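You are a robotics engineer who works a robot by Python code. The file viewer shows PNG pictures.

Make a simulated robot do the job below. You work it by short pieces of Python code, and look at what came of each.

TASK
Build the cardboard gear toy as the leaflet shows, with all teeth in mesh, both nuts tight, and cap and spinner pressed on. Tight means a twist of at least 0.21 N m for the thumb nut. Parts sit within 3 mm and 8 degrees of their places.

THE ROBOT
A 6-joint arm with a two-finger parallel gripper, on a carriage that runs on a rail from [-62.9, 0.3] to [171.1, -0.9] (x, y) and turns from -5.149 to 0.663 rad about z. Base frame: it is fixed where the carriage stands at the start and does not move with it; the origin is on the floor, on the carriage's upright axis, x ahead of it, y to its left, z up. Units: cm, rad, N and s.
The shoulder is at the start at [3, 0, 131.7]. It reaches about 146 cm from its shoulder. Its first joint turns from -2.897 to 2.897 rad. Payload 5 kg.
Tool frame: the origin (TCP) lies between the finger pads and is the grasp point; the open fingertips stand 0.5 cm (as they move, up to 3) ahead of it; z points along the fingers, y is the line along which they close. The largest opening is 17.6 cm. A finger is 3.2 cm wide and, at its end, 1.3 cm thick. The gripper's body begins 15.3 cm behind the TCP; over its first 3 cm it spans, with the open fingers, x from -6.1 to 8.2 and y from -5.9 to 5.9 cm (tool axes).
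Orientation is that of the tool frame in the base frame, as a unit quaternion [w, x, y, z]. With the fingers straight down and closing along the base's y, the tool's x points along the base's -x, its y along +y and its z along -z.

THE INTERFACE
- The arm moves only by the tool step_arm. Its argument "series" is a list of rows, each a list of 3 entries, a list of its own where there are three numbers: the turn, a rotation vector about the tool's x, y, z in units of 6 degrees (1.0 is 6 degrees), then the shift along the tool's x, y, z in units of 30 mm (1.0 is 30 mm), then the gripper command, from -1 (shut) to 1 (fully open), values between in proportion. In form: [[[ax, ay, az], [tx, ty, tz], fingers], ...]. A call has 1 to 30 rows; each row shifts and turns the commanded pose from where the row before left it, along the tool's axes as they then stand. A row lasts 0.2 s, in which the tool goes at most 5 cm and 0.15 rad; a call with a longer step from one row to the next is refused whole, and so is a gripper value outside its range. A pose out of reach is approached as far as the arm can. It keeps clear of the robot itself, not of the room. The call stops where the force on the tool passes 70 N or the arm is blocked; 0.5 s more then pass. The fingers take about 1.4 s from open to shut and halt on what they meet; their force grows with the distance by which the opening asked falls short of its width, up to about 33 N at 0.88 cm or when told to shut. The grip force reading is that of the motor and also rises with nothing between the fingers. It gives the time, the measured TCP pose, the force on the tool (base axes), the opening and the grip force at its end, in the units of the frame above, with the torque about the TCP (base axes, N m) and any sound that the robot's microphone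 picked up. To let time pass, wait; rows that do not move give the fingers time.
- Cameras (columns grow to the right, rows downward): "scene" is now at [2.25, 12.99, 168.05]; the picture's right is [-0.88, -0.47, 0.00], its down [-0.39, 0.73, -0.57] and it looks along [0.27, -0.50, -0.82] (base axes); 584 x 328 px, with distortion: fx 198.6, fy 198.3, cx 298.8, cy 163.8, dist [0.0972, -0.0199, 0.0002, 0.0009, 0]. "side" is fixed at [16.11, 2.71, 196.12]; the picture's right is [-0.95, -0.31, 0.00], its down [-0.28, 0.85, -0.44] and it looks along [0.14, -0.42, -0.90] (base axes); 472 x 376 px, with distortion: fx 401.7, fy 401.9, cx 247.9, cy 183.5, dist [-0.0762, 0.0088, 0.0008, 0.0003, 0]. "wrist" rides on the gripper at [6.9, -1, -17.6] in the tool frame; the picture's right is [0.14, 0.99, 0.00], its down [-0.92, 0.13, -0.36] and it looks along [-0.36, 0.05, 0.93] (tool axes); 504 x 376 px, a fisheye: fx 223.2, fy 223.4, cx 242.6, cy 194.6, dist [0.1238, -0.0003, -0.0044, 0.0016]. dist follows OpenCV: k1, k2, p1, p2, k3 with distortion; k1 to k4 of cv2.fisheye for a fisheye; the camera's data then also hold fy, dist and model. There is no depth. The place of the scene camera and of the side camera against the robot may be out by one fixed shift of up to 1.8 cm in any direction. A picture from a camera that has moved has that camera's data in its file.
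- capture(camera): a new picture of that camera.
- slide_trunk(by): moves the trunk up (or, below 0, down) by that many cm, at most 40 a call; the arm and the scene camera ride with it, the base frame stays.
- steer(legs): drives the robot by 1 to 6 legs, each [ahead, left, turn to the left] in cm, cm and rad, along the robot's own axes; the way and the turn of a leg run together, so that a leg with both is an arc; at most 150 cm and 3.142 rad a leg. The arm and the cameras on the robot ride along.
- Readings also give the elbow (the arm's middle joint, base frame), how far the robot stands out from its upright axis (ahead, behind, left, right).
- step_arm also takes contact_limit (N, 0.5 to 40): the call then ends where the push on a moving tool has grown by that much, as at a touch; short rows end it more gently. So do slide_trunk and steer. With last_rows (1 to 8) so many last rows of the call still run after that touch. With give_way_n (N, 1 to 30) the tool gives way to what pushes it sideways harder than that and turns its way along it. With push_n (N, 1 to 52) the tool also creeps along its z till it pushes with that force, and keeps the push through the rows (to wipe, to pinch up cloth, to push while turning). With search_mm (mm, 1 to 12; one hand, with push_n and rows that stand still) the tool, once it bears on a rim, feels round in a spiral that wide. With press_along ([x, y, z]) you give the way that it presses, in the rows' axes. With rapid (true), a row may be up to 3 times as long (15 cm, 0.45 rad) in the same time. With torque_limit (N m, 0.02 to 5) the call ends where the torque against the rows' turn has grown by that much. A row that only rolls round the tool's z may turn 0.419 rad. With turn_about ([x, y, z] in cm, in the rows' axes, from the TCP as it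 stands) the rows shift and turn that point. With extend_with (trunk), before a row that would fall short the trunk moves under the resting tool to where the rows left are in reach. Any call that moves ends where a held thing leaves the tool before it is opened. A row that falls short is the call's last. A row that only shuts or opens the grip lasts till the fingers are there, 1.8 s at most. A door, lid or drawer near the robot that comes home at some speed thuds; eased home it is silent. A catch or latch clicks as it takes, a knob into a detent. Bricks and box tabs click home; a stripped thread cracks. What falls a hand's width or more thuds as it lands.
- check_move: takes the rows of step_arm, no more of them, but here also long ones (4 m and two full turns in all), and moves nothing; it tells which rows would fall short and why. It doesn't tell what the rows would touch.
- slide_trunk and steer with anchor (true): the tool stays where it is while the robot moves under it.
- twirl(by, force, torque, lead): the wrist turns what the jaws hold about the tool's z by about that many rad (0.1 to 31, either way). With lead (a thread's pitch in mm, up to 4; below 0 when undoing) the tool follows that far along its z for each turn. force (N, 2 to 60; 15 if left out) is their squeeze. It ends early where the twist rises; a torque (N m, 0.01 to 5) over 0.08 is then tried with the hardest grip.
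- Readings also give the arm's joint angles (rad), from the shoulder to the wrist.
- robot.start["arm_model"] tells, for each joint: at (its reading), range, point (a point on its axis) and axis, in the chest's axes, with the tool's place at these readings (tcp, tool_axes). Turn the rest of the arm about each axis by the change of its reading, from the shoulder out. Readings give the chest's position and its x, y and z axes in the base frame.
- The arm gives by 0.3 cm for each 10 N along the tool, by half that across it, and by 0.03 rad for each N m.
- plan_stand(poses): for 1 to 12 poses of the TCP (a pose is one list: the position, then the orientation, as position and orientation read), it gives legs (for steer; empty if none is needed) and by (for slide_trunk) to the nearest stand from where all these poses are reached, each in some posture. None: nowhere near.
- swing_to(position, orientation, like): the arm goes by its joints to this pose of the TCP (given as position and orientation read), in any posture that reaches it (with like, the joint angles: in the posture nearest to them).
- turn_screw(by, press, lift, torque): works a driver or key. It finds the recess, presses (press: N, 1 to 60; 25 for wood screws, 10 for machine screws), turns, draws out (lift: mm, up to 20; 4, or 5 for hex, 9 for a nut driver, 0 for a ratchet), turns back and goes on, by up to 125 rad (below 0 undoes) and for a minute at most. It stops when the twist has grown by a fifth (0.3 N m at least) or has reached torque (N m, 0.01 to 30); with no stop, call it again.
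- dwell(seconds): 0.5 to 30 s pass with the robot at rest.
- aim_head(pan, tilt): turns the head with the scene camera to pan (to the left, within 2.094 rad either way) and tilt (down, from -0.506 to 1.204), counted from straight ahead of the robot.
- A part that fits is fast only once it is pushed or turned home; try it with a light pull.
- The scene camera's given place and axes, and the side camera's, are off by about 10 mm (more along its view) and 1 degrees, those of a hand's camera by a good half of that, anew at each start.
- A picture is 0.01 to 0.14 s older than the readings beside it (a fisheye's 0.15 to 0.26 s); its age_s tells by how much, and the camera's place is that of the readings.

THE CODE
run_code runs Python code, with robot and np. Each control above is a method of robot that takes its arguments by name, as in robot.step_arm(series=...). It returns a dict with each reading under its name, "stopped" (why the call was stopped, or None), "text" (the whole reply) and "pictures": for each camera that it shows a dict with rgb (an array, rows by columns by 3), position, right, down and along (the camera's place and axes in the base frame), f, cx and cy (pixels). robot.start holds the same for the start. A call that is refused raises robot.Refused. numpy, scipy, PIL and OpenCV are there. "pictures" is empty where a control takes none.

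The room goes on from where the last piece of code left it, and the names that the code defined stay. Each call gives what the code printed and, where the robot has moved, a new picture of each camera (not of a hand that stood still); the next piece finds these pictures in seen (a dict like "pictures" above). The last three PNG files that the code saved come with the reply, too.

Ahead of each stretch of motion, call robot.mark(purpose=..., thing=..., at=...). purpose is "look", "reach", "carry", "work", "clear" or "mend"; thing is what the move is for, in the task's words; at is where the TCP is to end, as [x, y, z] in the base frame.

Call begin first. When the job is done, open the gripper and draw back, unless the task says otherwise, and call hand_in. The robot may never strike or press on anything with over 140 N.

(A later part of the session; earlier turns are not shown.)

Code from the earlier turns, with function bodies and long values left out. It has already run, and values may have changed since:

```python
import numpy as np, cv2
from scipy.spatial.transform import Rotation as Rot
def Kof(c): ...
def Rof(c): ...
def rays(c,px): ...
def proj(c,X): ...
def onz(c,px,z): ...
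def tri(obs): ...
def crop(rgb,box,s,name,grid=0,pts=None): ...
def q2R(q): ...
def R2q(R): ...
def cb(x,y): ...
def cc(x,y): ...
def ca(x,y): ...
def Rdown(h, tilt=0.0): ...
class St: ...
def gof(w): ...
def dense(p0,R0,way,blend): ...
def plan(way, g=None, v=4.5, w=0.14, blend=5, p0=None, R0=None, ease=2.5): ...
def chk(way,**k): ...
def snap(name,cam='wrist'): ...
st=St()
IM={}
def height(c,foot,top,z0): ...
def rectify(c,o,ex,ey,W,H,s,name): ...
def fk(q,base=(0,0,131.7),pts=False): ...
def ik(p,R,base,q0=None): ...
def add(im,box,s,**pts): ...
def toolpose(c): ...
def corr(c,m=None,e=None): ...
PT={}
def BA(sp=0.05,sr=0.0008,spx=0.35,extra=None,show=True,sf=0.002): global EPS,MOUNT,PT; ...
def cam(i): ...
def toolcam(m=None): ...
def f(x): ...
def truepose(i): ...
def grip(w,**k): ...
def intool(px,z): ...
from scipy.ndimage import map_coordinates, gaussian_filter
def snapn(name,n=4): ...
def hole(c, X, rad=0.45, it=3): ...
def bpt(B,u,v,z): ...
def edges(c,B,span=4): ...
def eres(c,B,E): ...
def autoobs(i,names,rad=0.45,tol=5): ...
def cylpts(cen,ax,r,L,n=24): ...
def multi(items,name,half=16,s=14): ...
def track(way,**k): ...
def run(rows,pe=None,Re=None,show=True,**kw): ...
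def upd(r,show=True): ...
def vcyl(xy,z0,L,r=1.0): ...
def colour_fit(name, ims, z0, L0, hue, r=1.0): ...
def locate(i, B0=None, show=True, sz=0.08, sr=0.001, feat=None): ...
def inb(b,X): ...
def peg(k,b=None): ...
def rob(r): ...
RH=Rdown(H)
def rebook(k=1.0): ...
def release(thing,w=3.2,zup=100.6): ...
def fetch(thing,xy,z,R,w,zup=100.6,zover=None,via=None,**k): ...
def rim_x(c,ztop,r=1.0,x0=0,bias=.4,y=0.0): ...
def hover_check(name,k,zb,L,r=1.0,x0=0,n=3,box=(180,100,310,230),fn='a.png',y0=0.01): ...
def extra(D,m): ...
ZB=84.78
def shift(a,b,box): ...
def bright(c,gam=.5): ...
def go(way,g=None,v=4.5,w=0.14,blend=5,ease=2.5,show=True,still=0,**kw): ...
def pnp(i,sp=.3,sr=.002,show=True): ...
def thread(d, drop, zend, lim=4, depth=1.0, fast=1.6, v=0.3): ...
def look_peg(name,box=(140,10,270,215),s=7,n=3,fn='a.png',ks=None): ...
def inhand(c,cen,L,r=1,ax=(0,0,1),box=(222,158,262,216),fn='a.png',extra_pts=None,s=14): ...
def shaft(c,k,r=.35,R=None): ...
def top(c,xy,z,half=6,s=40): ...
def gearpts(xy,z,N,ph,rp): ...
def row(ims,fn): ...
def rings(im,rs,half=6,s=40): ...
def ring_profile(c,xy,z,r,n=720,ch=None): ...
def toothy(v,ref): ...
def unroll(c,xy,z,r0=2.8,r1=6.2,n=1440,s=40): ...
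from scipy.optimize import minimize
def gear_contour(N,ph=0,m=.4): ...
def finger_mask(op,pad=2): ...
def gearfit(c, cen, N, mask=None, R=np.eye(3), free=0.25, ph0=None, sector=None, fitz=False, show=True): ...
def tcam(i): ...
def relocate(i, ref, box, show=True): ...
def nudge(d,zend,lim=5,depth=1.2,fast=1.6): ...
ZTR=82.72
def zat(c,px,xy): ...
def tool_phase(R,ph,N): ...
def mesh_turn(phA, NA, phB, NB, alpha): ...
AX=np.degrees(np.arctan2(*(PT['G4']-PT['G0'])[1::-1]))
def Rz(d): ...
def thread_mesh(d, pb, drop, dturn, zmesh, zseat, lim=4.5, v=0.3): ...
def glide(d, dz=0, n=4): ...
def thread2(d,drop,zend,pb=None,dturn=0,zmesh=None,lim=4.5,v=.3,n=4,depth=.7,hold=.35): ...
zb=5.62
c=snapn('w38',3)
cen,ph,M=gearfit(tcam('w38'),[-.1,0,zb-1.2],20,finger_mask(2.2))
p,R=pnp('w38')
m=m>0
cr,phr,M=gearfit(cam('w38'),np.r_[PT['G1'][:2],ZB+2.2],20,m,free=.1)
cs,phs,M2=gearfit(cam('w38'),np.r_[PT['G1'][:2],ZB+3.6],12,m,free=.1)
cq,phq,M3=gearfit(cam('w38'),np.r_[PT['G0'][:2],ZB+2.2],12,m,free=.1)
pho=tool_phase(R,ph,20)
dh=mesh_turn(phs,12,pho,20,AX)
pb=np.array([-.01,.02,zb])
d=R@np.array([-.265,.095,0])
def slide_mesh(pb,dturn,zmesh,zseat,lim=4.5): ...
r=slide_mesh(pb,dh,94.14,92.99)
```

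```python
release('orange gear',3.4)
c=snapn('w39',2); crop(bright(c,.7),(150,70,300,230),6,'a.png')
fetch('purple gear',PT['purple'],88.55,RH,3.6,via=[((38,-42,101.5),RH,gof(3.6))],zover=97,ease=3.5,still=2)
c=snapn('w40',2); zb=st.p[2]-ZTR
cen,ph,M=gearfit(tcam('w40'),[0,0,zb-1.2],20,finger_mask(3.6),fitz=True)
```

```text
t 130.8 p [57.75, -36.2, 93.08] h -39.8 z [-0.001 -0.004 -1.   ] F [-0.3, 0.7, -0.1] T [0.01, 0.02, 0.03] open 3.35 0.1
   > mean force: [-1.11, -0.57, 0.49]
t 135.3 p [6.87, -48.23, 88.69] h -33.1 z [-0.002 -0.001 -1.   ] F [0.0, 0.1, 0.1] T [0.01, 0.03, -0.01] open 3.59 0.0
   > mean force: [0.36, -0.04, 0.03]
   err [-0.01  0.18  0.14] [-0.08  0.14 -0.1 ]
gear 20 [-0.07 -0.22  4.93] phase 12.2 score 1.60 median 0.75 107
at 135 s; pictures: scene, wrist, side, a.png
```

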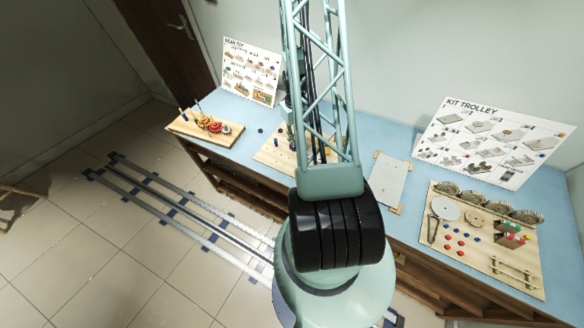

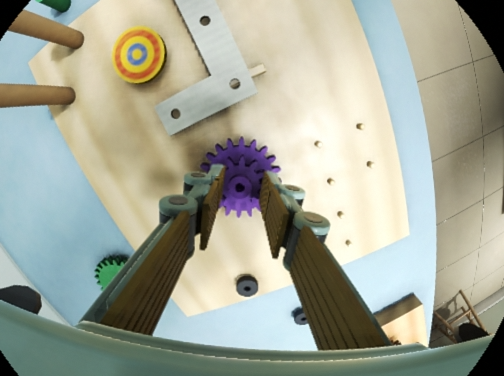

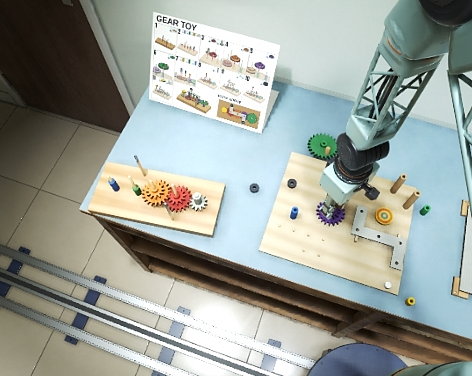

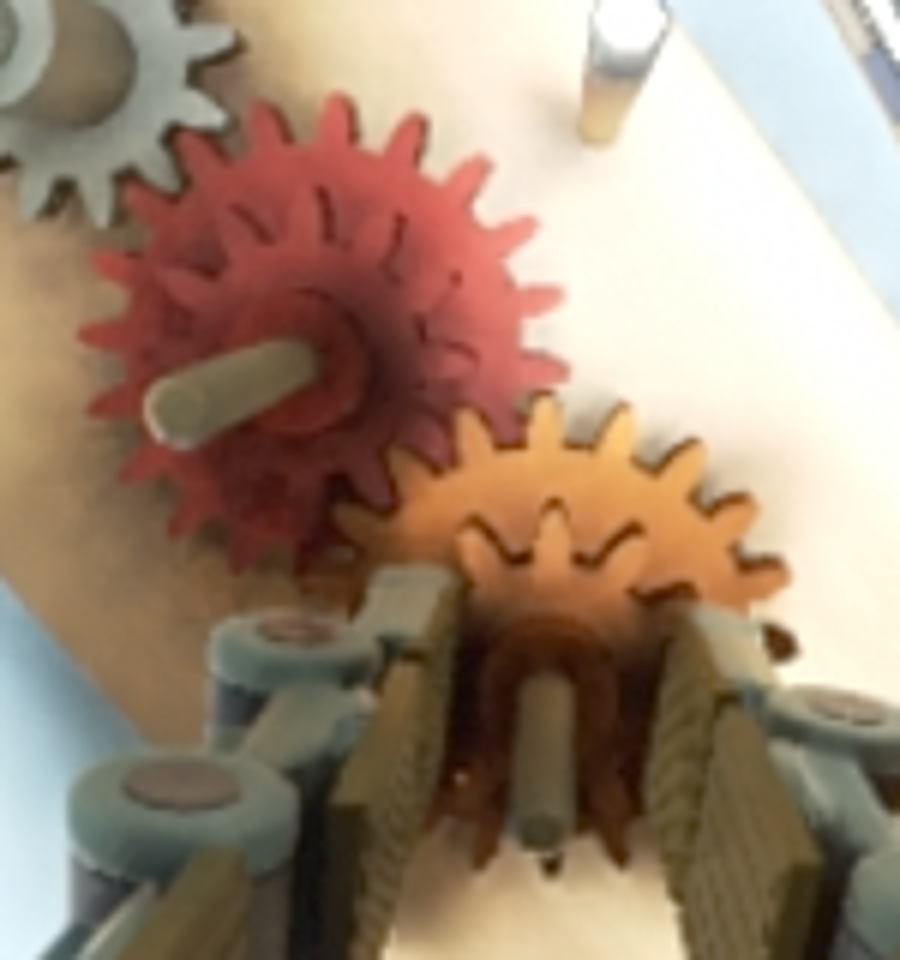

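```python
def close_in(dt,w,n=3):
    v=np.array(dt,float)/3/n; g=gof(w)
    rows=[[[0,0,0],v.tolist(),st.g+(g-st.g)*(k+1)/(n+2)] for k in range(n)]+[[[0,0,0],[0,0,0],g]]*3
    return run(rows,True,True)
close_in([0,-.18,.22],1.35); zb=st.p[2]-ZTR; print(zb)
zb=5.75
tg=PT['G3']+[0,0,zb+1.0]-RH@[-.07,0,0]
robot.mark(purpose='carry',thing='purple gear',at=[tg[0],tg[1],ZB+3.8+zb])
go([(st.cp+[0,0,11],None),(np.r_[42,-39,104.3],RH),(tg+[-1,0,1.8],RH),(tg,RH)],blend=[7,8,1.5],ease=4,still=4)
c=snapn('w41',3); cen,ph,M=gearfit(tcam('w41'),[-.1,0,zb-1.2],20,finger_mask(2.2))
b,p2,R2,c2,E=locate('w41'); print(R2.T@(peg('G3',b)-p2),p2,st.cp)
crop(c,(140,20,290,230),7,'a.png',grid=10);
```

```text
t 137.0 p [6.78, -48.28, 88.39] h -33.1 z [-0.001 -0.002 -1.   ] F [0.3, 0.7, 0.2] T [-0.01, 0.0, -0.01] open 2.16 25.5
   > mean force: [0.23, -0.07, 1.27]
   err [0.   0.28 0.06] [-0.11  0.03 -0.1 ]
5.670000000000002
t 141.9 p [63.85, -35.39, 102.45] h -33.1 z [-0.001 -0.002 -1.   ] F [0.5, 0.1, 0.2] T [-0.01, 0.01, -0.01] open 2.16 25.3
   > mean force: [0.15, -0.15, -0.35]
   err [-0.03  0.06 -0.03] [-0.11  0.03 -0.1 ]
gear 20 [-0.03 -0.01  4.55] phase 11.6 score 1.96 median 0.98 94
w41 [7, 27, 22, 59] B [ 58.36 -35.99] 0.1174 dz -0.04 [ 0.   -0.01] mad 0.06
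[-0.27349106  0.00747864  6.72339971] [ 63.91028244 -35.21152836 102.47376543] [ 63.87824004 -35.45298685 102.47876144]
at 142 s; pictures: scene, wrist, side, a.png
```

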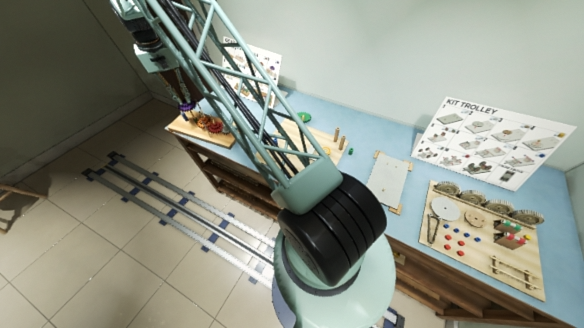

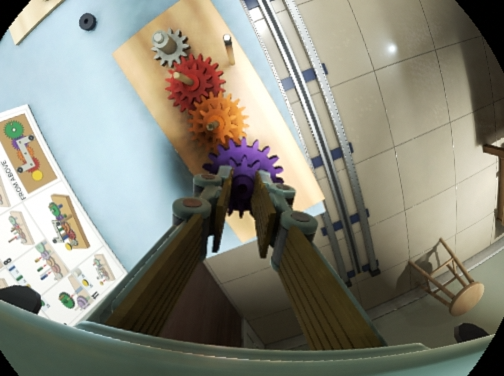

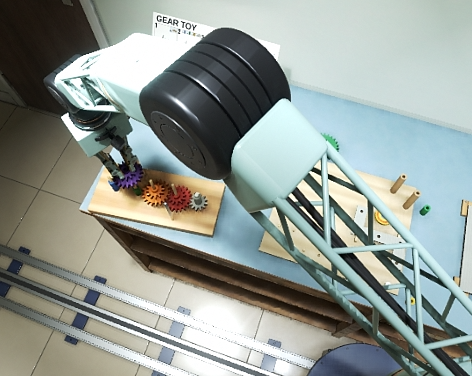

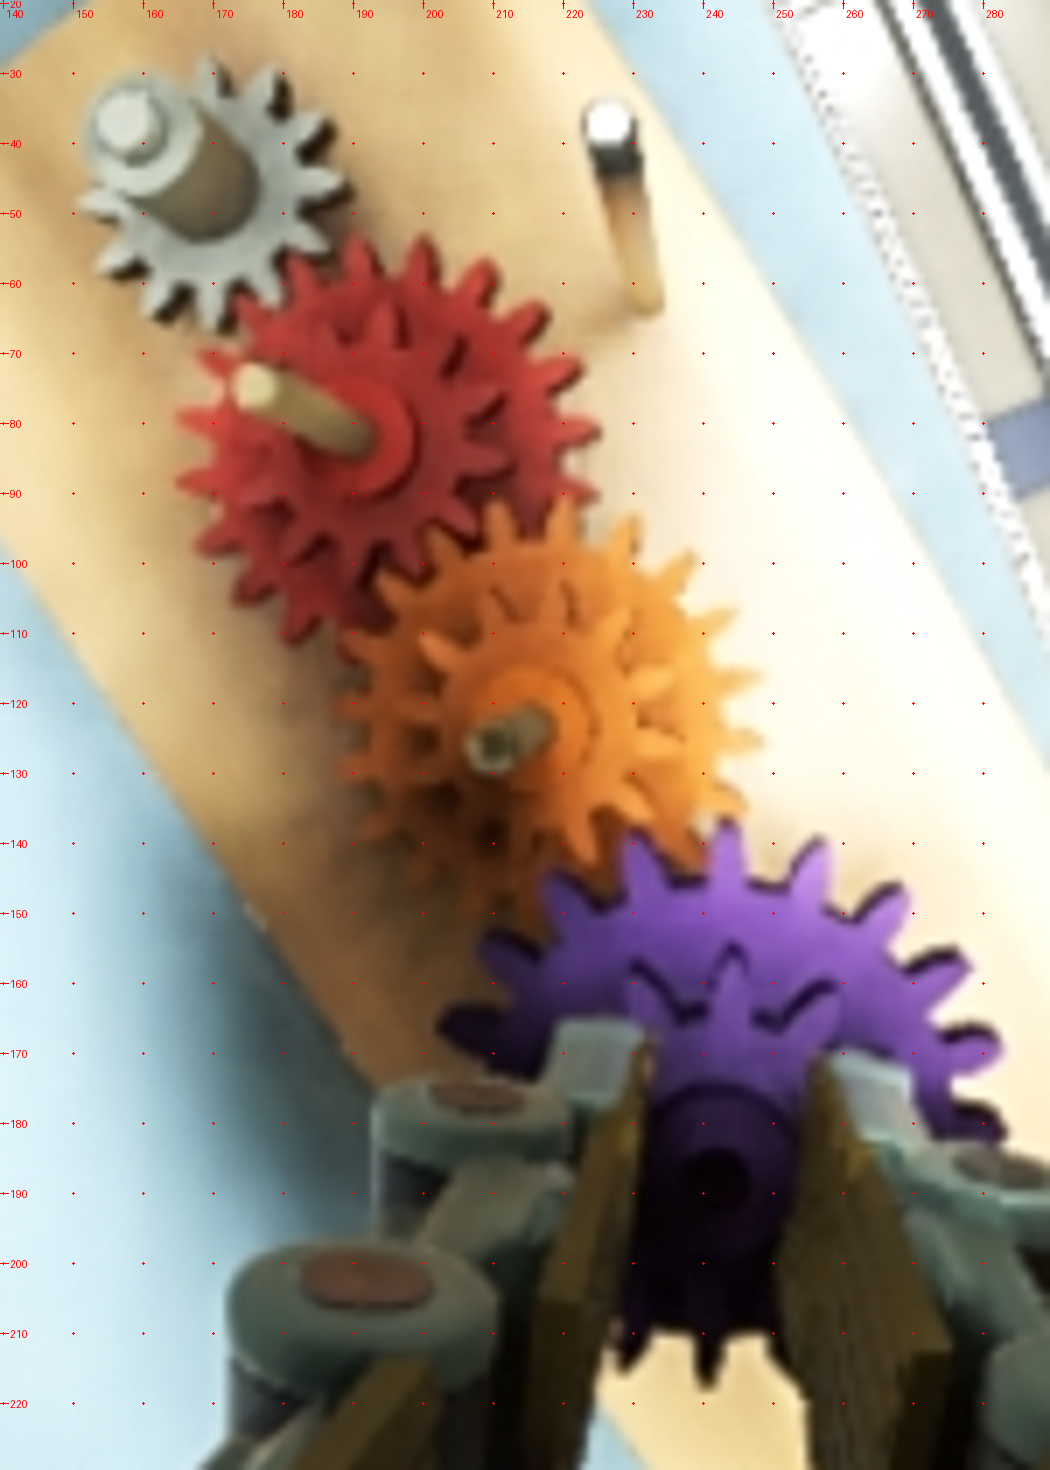

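```python
add('w41',(140,20),7,G2=(490,748),G1=(255,386),Pa=(607,122),Paf=(647,298),stub=(122,124))
p,R=pnp('w41'); hub=intool((140+717/7-.5,20+1180/7-.5),zb-3.6); print(p,R.T@(PT['G3']-p),hub)
co,pho,M=gearfit(cam('w41'),np.r_[PT['G2'][:2],ZB+3.6],20,m,free=.1)
cs,phs2,M2=gearfit(cam('w41'),np.r_[PT['G2'][:2],ZB+5.0],12,m,free=.1)
cq,phq,M3=gearfit(cam('w41'),np.r_[PT['G1'][:2],ZB+3.6],12,m,free=.1)
print('check mesh',mesh_turn(phq,12,pho,20,AX))
php=tool_phase(R,ph,20); dh=mesh_turn(phs2,12,php,20,AX); print(php,dh)
crop(c,(180,85,260,160),7,'a.png',pts=M2[::1]);
```

```text
w41 eps [-0.18 -0.15 -0.07] [-0.06  0.   -0.03] {'G2': [0.3, -0.2], 'G1': [0.1, 0.1], 'Pa': [-0.3, 0.3], 'Paf': [-0.2, 0.5], 'stub': [-0.1, -0.7]}
[ 63.72935778 -35.36460317 102.45054638] [-0.24846644  0.03041204  6.72154004] [-0.15823422  0.03642249  2.15      ]
gear 20 [ 57.58 -36.26  88.38] phase 4.8 score 1.23 median 0.68 148
gear 12 [ 57.6  -36.29  89.78] phase 26.1 score 1.02 median 0.65 102
gear 12 [ 51.18 -37.01  88.38] phase 25.3 score 1.11 median 0.73 120
check mesh 0.16043028435381074
9.250327720605071 -4.795352451869917
at 142 s; pictures: a.png
```

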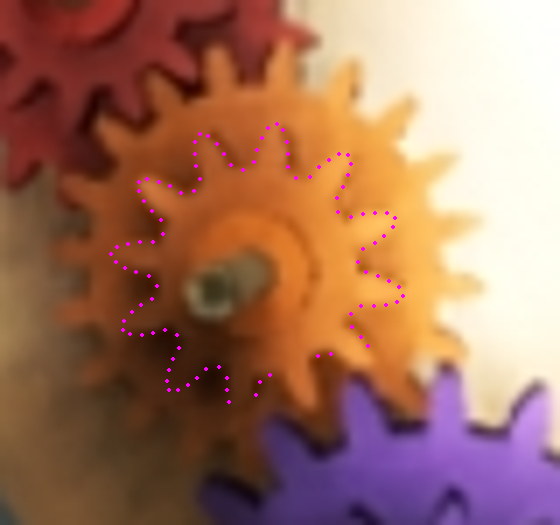

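```python
pb=np.array([-.07,.01,zb]); d=R@np.array([-.17,0,0]); dz=p[2]-st.cp[2]
r=thread2(d,.95,None,n=5,depth=.9)
if not r['stopped'] and np.linalg.norm(r['force'])<6: r=slide_mesh(pb,dh,ZB+5.0+zb-dz,ZB+3.8+zb-dz-.03)
```

```text
t 144.4 p [63.99, -35.4, 100.61] h -33.1 z [-0.007 -0.002 -1.   ] F [-3.0, -0.3, 1.2] T [-0.04, 0.08, 0.01] open 2.16 25.3
   err [-0.03  0.15 -0.02] [-0.12  0.39 -0.1 ]
t 145.9 p [63.96, -35.37, 95.97] h -37.4 z [-0.001  0.003 -1.   ] F [1.0, 0.9, 0.6] T [0.06, -0.05, 0.0] open 2.16 25.7
   err [ 0.01  0.18 -0.14] [0.15 0.07 0.35]
t 147.6 p [63.94, -35.5, 94.38] h -37.4 z [-0.002  0.001 -1.   ] F [-0.6, 0.0, 2.1] T [0.0, 0.01, -0.03] open 2.16 25.6
   err [-0.01  0.05  0.05] [0.04 0.11 0.35]
at 148 s; pictures: scene, wrist, side
```

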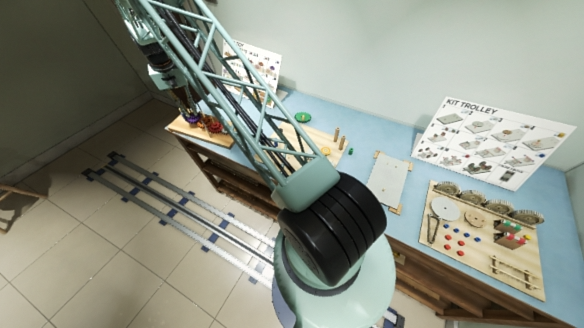

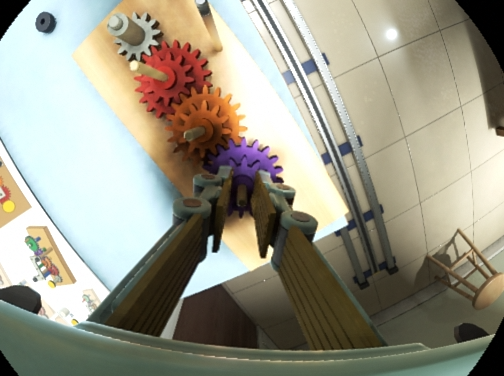

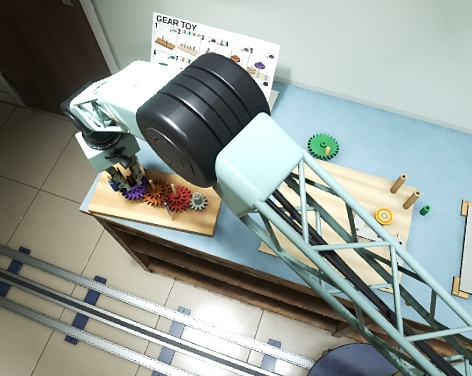

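```python
release('purple gear',3.4)
def gradims(c):
    f=np.sqrt(c['rgb'].astype(float)+4); return [gaussian_filter(f[...,k],.6,order=(0,1)) for k in range(3)],[gaussian_filter(f[...,k],.6,order=(1,0)) for k in range(3)]
def cscore(c,G,X,mask):
    A=proj(c,X);Bq=np.roll(A,-1,0); M=(A+Bq)/2; d=Bq-A; ln=np.linalg.norm(d,axis=1); n=np.c_[d[:,1],-d[:,0]]/ln[:,None]
    ok=(M[:,0]>2)&(M[:,0]<501)&(M[:,1]>2)&(M[:,1]<345)&~mask[np.clip(M[:,1].round().astype(int),0,375),np.clip(M[:,0].round().astype(int),0,503)]
    M=M[ok];n=n[ok]
    g=np.stack([map_coordinates(G[0][k],[M[:,1],M[:,0]],order=1)*n[:,0]+map_coordinates(G[1][k],[M[:,1],M[:,0]],order=1)*n[:,1] for k in range(3)],1)
    return (np.linalg.norm(g,axis=1)**.7*ln[ok]).sum()/ln[ok].sum()
def gX(x,N): 
    C=gear_contour(N,x[5]); return x[:3]+np.c_[C,np.zeros(len(C))]@Rot.from_rotvec([x[3],x[4],0]).as_matrix().T
views=[(cam(i),gradims(IM[i]),finger_mask(IM[i]['open'])) for i in ['w19','w29','w3','w33']]
res=[]
for ph0 in np.arange(0,15,3):
  for tl in (.08,.13):
    x0=np.array([14.4,-70.9,83.4,tl,0,np.radians(ph0)])
    s=minimize(lambda x:-sum(cscore(c,G,gX(x,24),m_) for c,G,m_ in views),x0,method='Nelder-Mead',options=dict(initial_simplex=np.vstack([x0,x0+np.diag([.1,.1,.15,.02,.02,.03])]),xatol=1e-3,fatol=1e-4)); res.append((s.fun,s.x))
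res.sort(key=lambda a:a[0]); xg=res[0][1]
for f_,x_ in res[:3]: print(round(f_,2),x_[:3].round(2),np.degrees(x_[3:]).round(1))
Rgg=Rot.from_rotvec([xg[3],xg[4],0]).as_matrix(); print('hub',Rgg.T@(PT['ggear']-xg[:3]),'crank',Rgg.T@(PT['crank']-xg[:3]))
hubp=cylpts(xg[:3]+Rgg[:,2]*.5,Rgg[:,2],1.1,1.0)
row([crop(IM['w19'],(5,100,95,210),6,None,pts=proj(cam('w19'),np.r_[gX(xg,24)[::2],hubp])),crop(IM['w29'],(10,0,105,90),7,None,pts=proj(cam('w29'),np.r_[gX(xg,24)[::2],hubp]))],'a.png')
```

```text
t 148.2 p [63.95, -35.52, 94.33] h -37.4 z [-0.001  0.003 -1.   ] F [-0.3, -0.3, 1.5] T [-0.04, 0.0, -0.02] open 3.45 0.0
   > mean force: [-0.06, 0.04, 1.84]
-8.03 [ 14.49 -70.68  83.44] [ 5.3 -0.2  6.8]
-8.03 [ 14.49 -70.68  83.44] [ 5.3 -0.2  6.8]
-8.03 [ 14.49 -70.68  83.44] [ 5.3 -0.2  6.8]
hub [-0.02427662 -0.00792556  0.96122797] crank [-1.23151704  4.07820377  3.80368967]
at 148 s; pictures: scene, wrist, side, a.png
```

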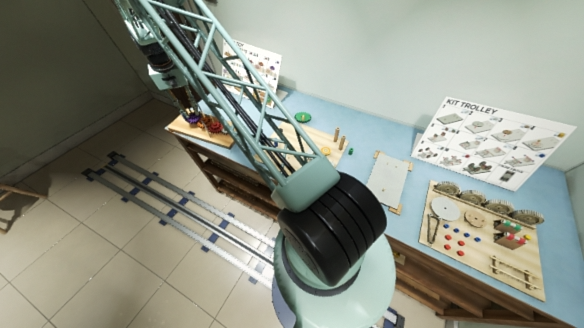

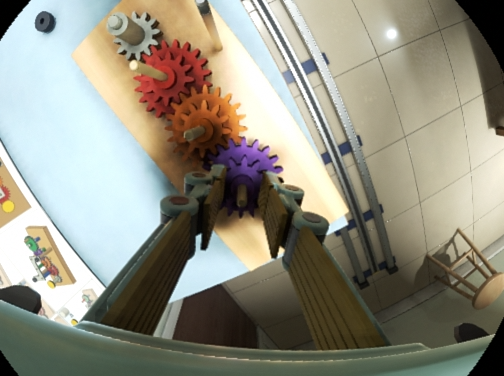

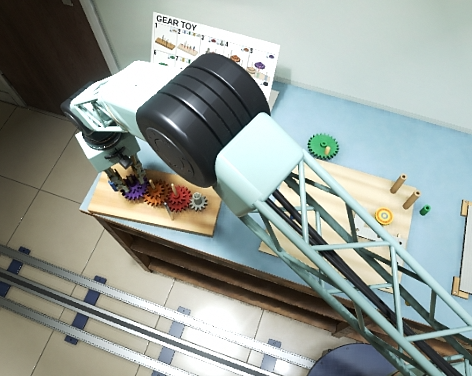

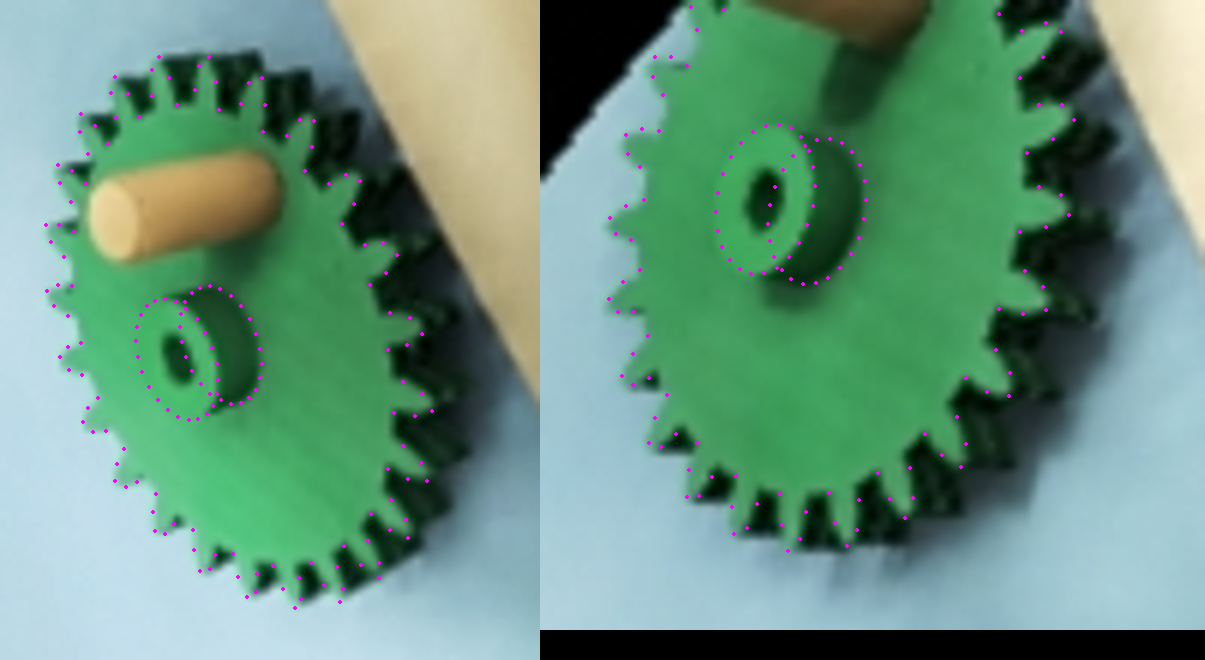

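```python
Rgr=Rgg@Rdown(-52); tgt=xg[:3]+Rgg[:,2]*3.17
robot.mark(purpose='reach',thing='green crank gear',at=tgt.tolist())
go([(np.r_[st.cp[:2],102.],None,st.g),((42,-52,101),RH,gof(3.5)),(tgt+Rgg[:,2]*9,Rgr,gof(3.5)),(tgt,Rgr,gof(3.5))],blend=[1.8,8,4],ease=3.5,still=2)
c=snapn('w42',2)
cen,ph,M=gearfit(tcam('w42'),[0,0,3.17],24,finger_mask(3.5),fitz=True)
crop(bright(c,.7),(175,110,310,245),7,'a.png',grid=10,pts=np.r_[M[::2],proj(toolcam(),cylpts([0,0,2.67],[0,0,1],1.1,1))]);
```

```text
t 153.1 p [14.41, -70.78, 86.65] h -52.1 z [ 0.003  0.088 -0.996] F [0.0, -0.4, 0.3] T [0.03, 0.03, 0.01] open 3.45 0.0
   > mean force: [-0.18, -0.18, -0.39]
   err [-0.06  0.19  0.06] [-0.23  0.08 -0.25]
gear 24 [-0.32  0.01  3.45] phase 0.6 score 1.59 median 0.77 121
at 153 s; pictures: scene, wrist, side, a.png
```

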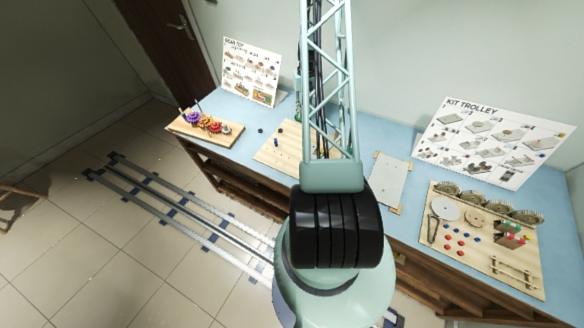

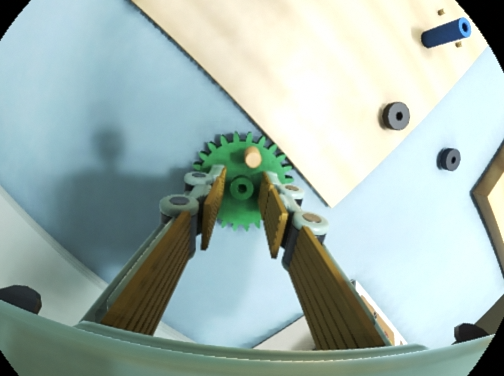

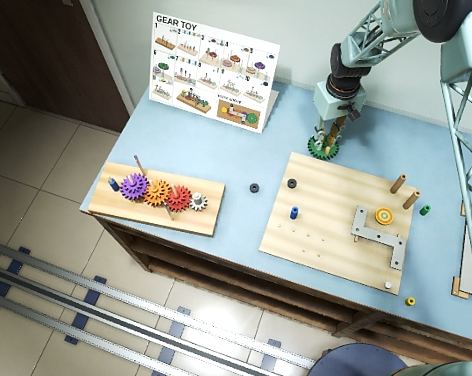

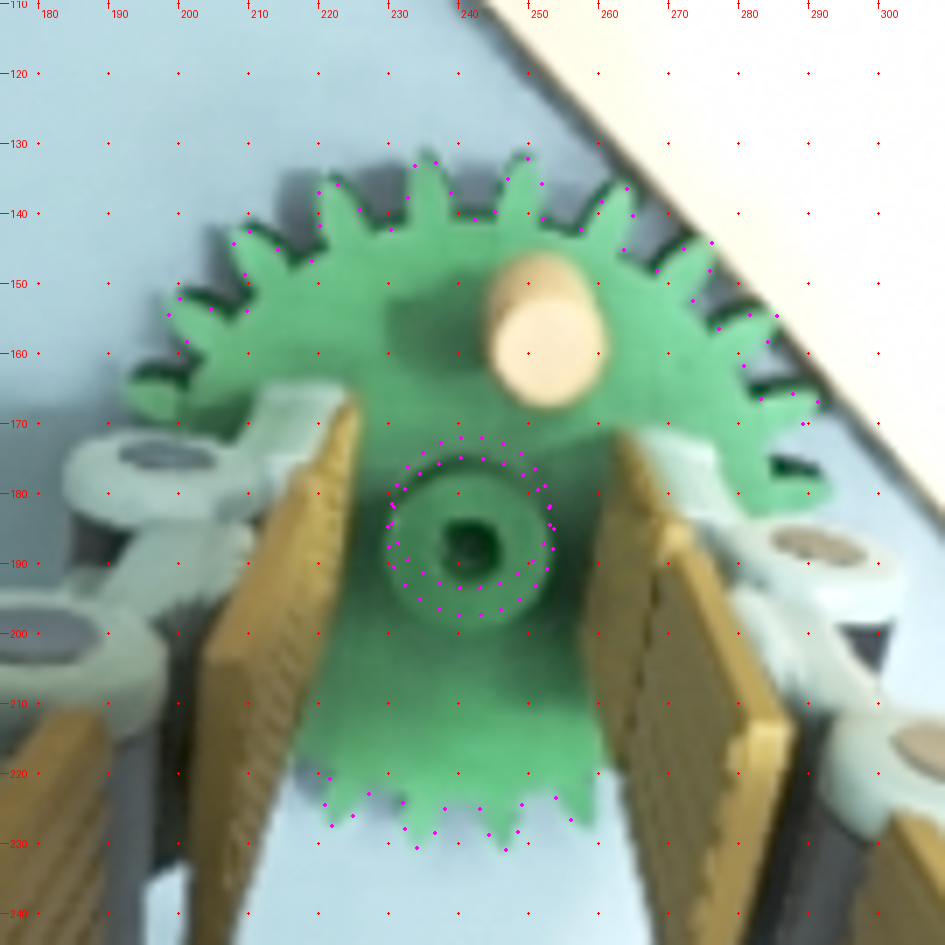

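```python
close_in([-.2,0,.1],1.35); zb=4.35
tg=PT['G4']+[0,0,zb+1.0]-RH@[-.07,0,0]
robot.mark(purpose='carry',thing='green crank gear',at=[tg[0],tg[1],ZB+5.2+zb])
go([(st.cp+[0,0,12],None),(np.r_[48,-48,103.3],RH),(np.r_[tg[:2],103.2],RH),(tg,RH)],blend=[7,8,1.8],ease=4,still=4)
c=snapn('w43',3); cen,ph,M=gearfit(tcam('w43'),[-.1,0,zb-1.2],24,finger_mask(2.2))
crop(c,(130,35,300,240),7,'a.png',grid=10);
```

```text
t 155.4 p [14.59, -70.99, 86.74] h -52.0 z [ 0.002  0.09  -0.996] F [-0.7, 0.3, 0.2] T [0.02, 0.0, 0.03] open 2.15 25.8
   > mean force: [0.19, -0.06, 0.35]
   err [-0.01  0.13  0.26] [-0.08  0.13 -0.15]
t 160.9 p [71.06, -34.47, 98.16] h -33.0 z [-0.001 -0.004 -1.   ] F [-0.7, -0.4, -0.4] T [0.01, 0.03, 0.0] open 2.15 25.7
   > mean force: [0.23, -0.14, -0.24]
   err [-0.02  0.11 -0.2 ] [-0.22  0.07  0.01]
gear 24 [ 0.14 -0.01  3.15] phase 0.0 score 1.68 median 0.82 114
at 161 s; pictures: scene, wrist, side, a.png
```

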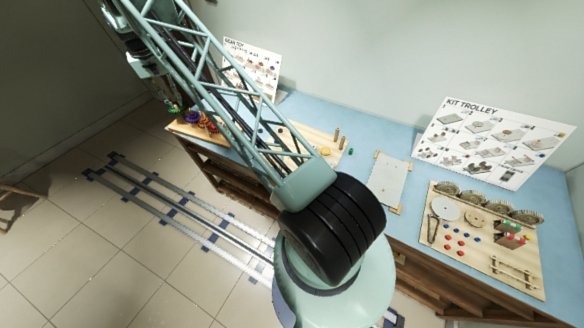

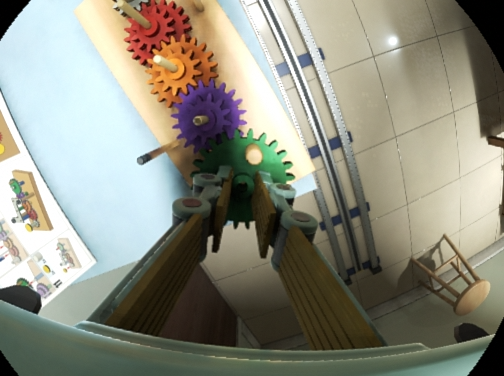

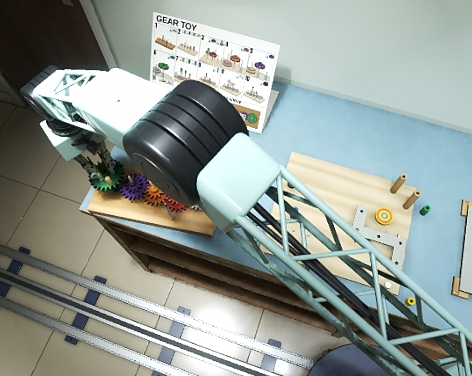

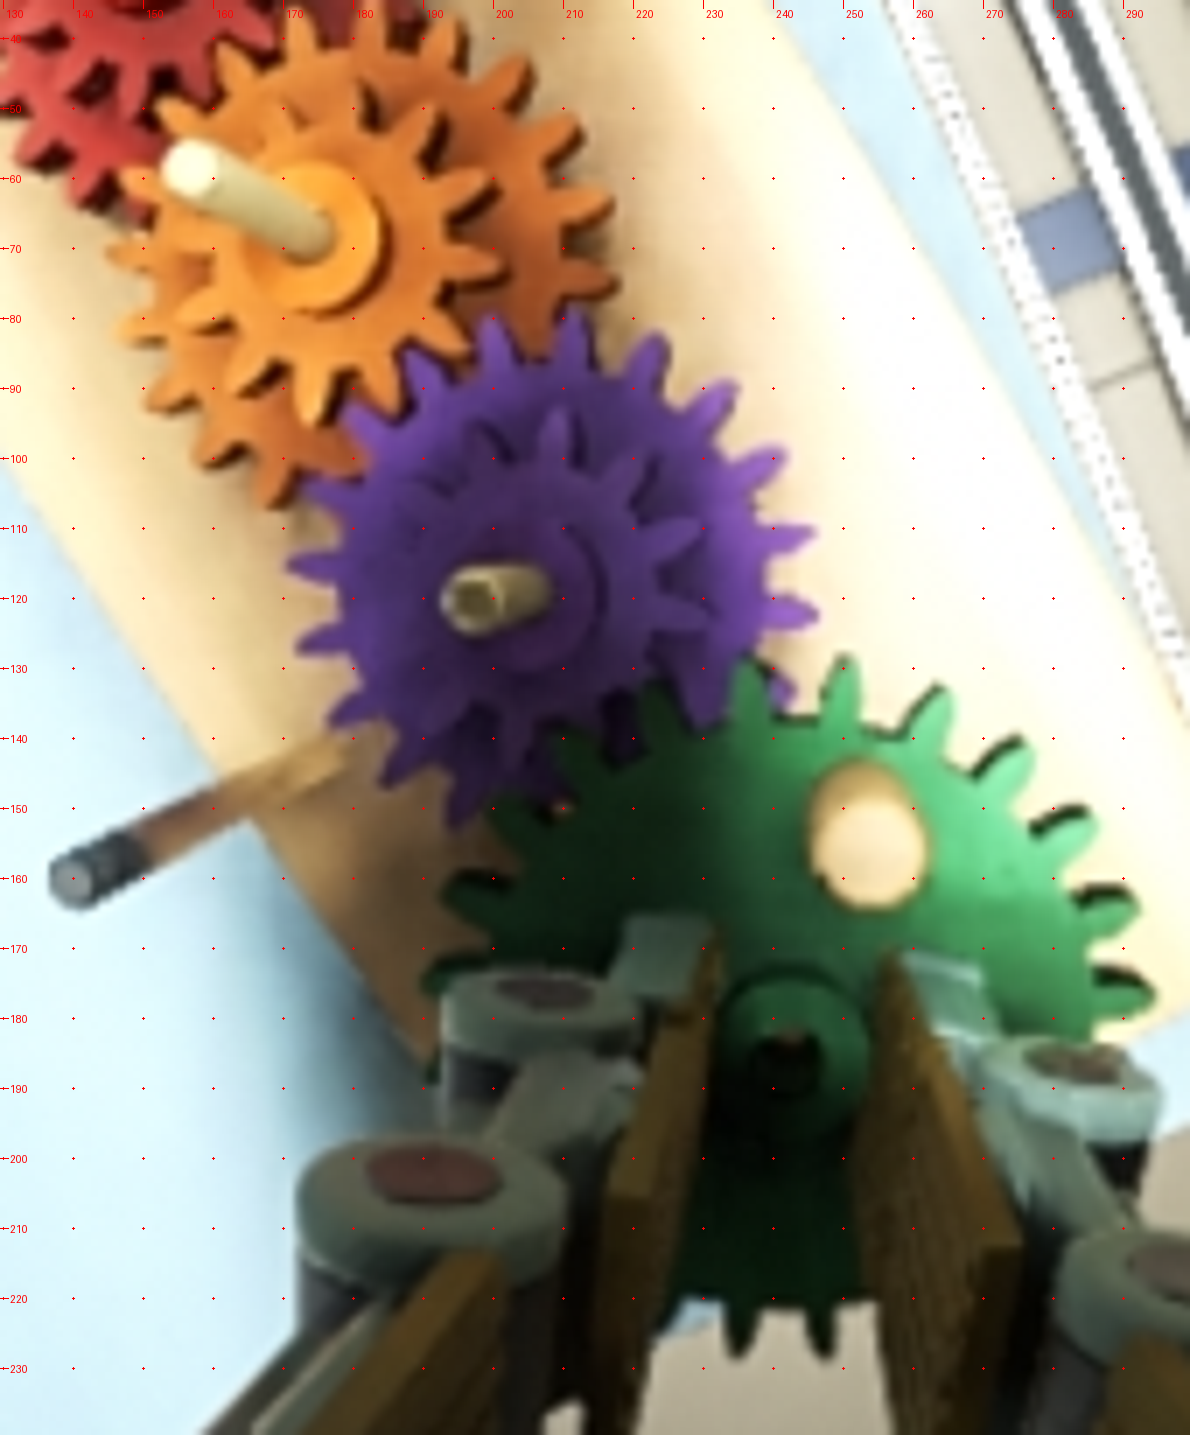

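```python
add('w43',(130,35),7,G2=(189,168),G3=(474,600),Pb=(73,882))
p,R=pnp('w43'); zb=4.45; hub=intool((130+787/7-.5,35+1064/7-.5),zb-2.2); print(p,st.cp,R.T@(PT['G4']-p),hub)
b,p2,R2,c2,E=locate('w43'); print(R2.T@(peg('G4',b)-p2))
m4=finger_mask(2.2,1).astype(np.uint8); cv2.circle(m4,(243,181),55,1,-1); m4=m4>0
co,pho,M=gearfit(cam('w43'),np.r_[PT['G3'][:2],ZB+5.0],20,m4,free=.1)
cs,phs3,M2=gearfit(cam('w43'),np.r_[PT['G3'][:2],ZB+6.4],12,m4,free=.1)
cq,phq,M3=gearfit(cam('w43'),np.r_[PT['G2'][:2],ZB+5.0],12,m4,free=.1)
print('check mesh',mesh_turn(phq,12,pho,20,AX))
G=gradims(IM['w43']); fm=finger_mask(2.2); tc=tcam('w43')
x0=np.array([.1,0,3.25,0,0,0.]); s=minimize(lambda x:-cscore(tc,G,gX(x,24),fm)+((x[2]-3.25)/.3)**2*.02,x0,method='Nelder-Mead',options=dict(initial_simplex=np.vstack([x0,x0+np.diag([.05,.05,.1,.02,.02,.02])]),xatol=1e-3,fatol=1e-5)); print(s.x[:3].round(2),np.degrees(s.x[3:]).round(1))
php=tool_phase(R,ph,24); dh=mesh_turn(phs3,12,php,24,AX); print(php,dh)
crop(bright(c),(170,80,250,155),7,'a.png',pts=M2[::1]);
```

```text
w43 eps [-0.04 -0.08 -0.04] [ 0.01 -0.    0.02] {'G2': [-0.1, 0.1], 'G3': [0.0, 0.0], 'Pb': [0.1, -0.1]}
[ 71.00558359 -34.49991441  98.17060212] [ 71.08322141 -34.58108328  98.35710398] [-1.74273835e-01  3.87664421e-04  5.16377529e+00] [-0.03979288  0.01941963  2.25      ]
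w43 [6, 0, 21, 73] B [ 58.28 -36.03] 0.1188 dz -0.09 [ 0.   -0.01] mad 0.08
[-0.19615446  0.02172303  5.12584538]
gear 20 [ 64.   -35.47  89.78] phase 4.1 score 1.60 median 0.81 146
gear 12 [ 63.97 -35.52  91.18] phase 25.2 score 0.81 median 0.46 100
gear 12 [ 57.58 -36.24  89.78] phase 25.8 score 1.77 median 0.94 120
check mesh 0.5608103617630377
[0.1  0.02 3.51] [ 1.4 -3.7  0.8]
11.850924327083533 -6.563068189046703
at 161 s; pictures: a.png
```

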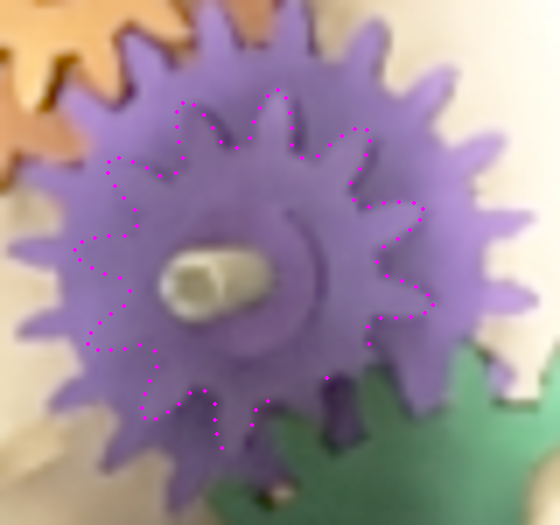

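```python
pb=np.array([.02,.02,zb]); d=R@np.array([-.17,0,0]); dz=p[2]-st.cp[2]
r=thread2(d,.72,None,n=5,depth=.9)
if not r['stopped'] and np.linalg.norm(r['force'])<6: r=slide_mesh(pb,dh,ZB+6.4+zb-dz,ZB+5.2+zb-dz-.03)
```

```text
t 163.4 p [71.09, -34.69, 96.63] h -33.0 z [-0.001 -0.004 -1.   ] F [1.1, 0.0, -1.0] T [-0.03, 0.01, 0.03] open 2.15 25.7
   err [-0.14 -0.02 -0.11] [-0.22  0.07  0.01]
t 164.6 p [71.09, -34.55, 96.27] h -39.8 z [-0.003 -0.003 -1.   ] F [0.6, -0.2, 0.8] T [-0.02, -0.03, 0.01] open 2.15 25.9
   err [-0.14  0.12 -0.1 ] [-0.18  0.19 -0.21]
t 166.5 p [71.37, -34.77, 94.45] h -39.8 z [-0.005 -0.002 -1.   ] F [-2.2, -0.2, 0.1] T [0.0, 0.01, 0.0] open 2.15 25.1
   err [ 0.14 -0.1  -0.14] [-0.14  0.29 -0.21]
at 166 s; pictures: scene, wrist, side
```

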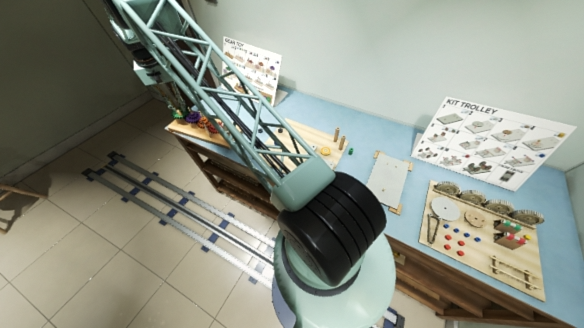

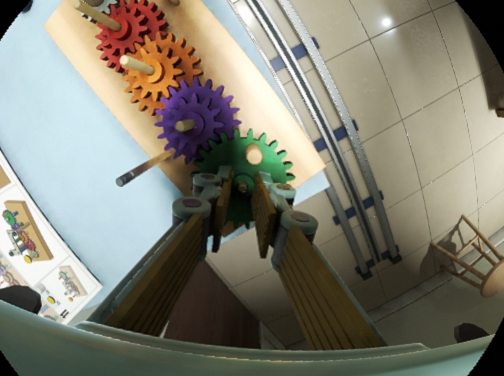

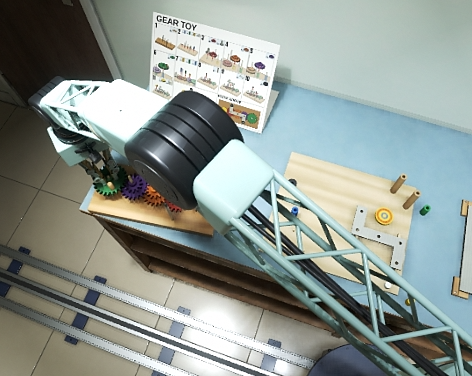

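```python
release('green crank gear',3.4)
c=snapn('w44',2); crop(bright(c,.7),(150,70,310,240),5,'b.png')
fetch('blue spacer',PT['blue2'],87.4,RH,3.4,zup=101.5,via=[((42,-42,102),RH,gof(3.4))],zover=98,ease=3.5,still=1)
c=snapn('w45',2); zb=st.p[2]-ZTR; L=5.2
x,_,_=rim_x(c,zb-L); print('zb',zb,x)
crop(bright(c),(200,150,290,230),5,'c.png',pts=proj(toolcam(),cylpts([x,0,zb-L/2],[0,0,1],1,L)));
```

```text
t 167.0 p [71.38, -34.77, 94.45] h -39.8 z [-0.001 -0.004 -1.   ] F [0.6, 0.3, 0.0] T [0.01, 0.02, 0.01] open 3.42 0.0
   > mean force: [0.01, 0.08, -0.15]
t 171.4 p [17.23, -43.52, 87.23] h -33.1 z [-0.003 -0.003 -1.   ] F [-0.4, -0.3, 0.4] T [-0.01, -0.04, 0.0] open 3.42 0.0
   err [ 0.05  0.25 -0.17] [-0.19  0.17 -0.1 ]
zb 4.510000000000005 0.03651241230164283
at 171 s; pictures: scene, wrist, side, b.png, c.png
```

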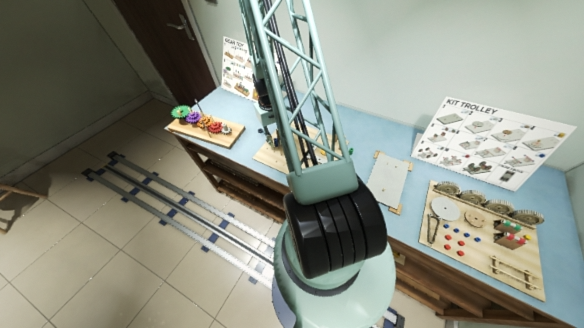

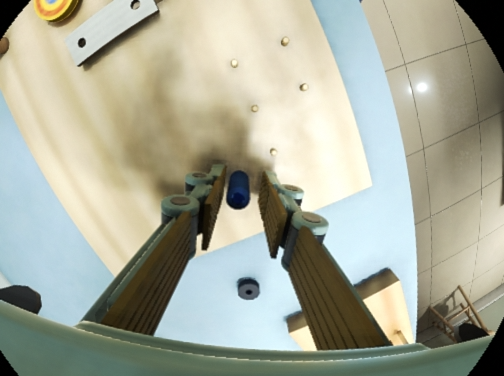

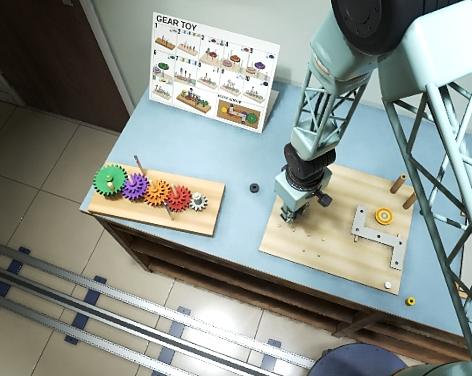

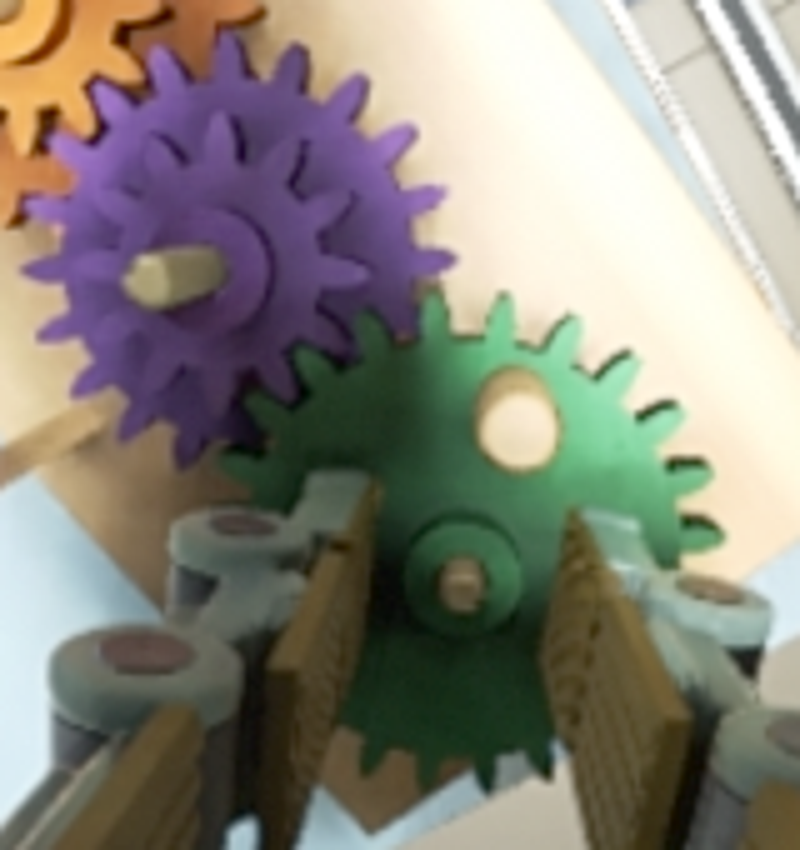

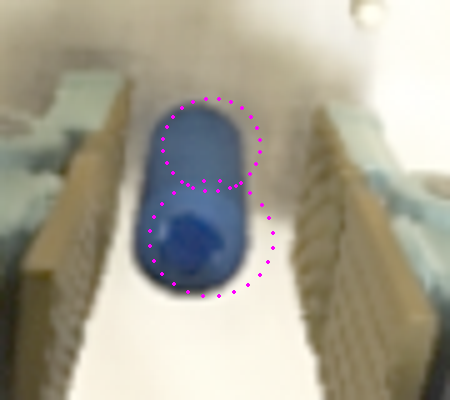

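```python
st.cp=st.cp+[0,.13,-.07]
close_in([0,-.28,0],1.2); zb=4.55
tg=PT['G1']+[0,0,zb+1.0]-RH@[0,0,0]
robot.mark(purpose='carry',thing='blue spacer',at=[tg[0],tg[1],ZB+4.6+zb])
go([(st.cp+[0,0,12],None),(tg+[-4,-1,1.5],RH),(tg,RH)],blend=[8,3],ease=3.5,still=3)
c=snapn('w46',3); b,p2,R2,c2,E=locate('w46'); print(R2.T@(peg('G1',b)-p2),p2,st.cp,rim_x(c,zb-L))
crop(bright(c,.7),(195,105,310,290),7,'a.png',grid=10,pts=proj(toolcam(),cylpts([0,0.02,zb-L/2],[0,0,1],1,L)));
```

```text
t 173.8 p [17.13, -43.81, 87.38] h -33.1 z [-0.002 -0.006 -1.   ] F [0.3, 0.5, 0.3] T [0.0, 0.01, 0.01] open 1.99 25.9
   > mean force: [0.09, 0.31, 0.15]
   err [0.1  0.07 0.05] [-0.33  0.1  -0.1 ]
t 177.3 p [51.31, -36.99, 101.22] h -33.1 z [-0.002 -0.006 -1.   ] F [0.4, 1.0, -0.4] T [-0.01, 0.01, 0.03] open 1.99 25.6
   > mean force: [0.35, -0.1, -0.31]
   err [ 0.1   0.04 -0.06] [-0.33  0.1  -0.1 ]
w46 [0, 39, 29, 62] B [ 58.25 -36.17] 0.1164 dz -0.12 [-0.    0.01] mad 0.16
[0.03917808 0.08345683 5.46677889] [ 51.26622869 -37.10423703 101.2171324 ] [ 51.21420106 -37.02899065 101.27897827] (np.float64(-0.1468581386899118), np.float64(23.666903340817885), np.float64(213.29541575668168))
at 177 s; pictures: scene, wrist, side, a.png
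```

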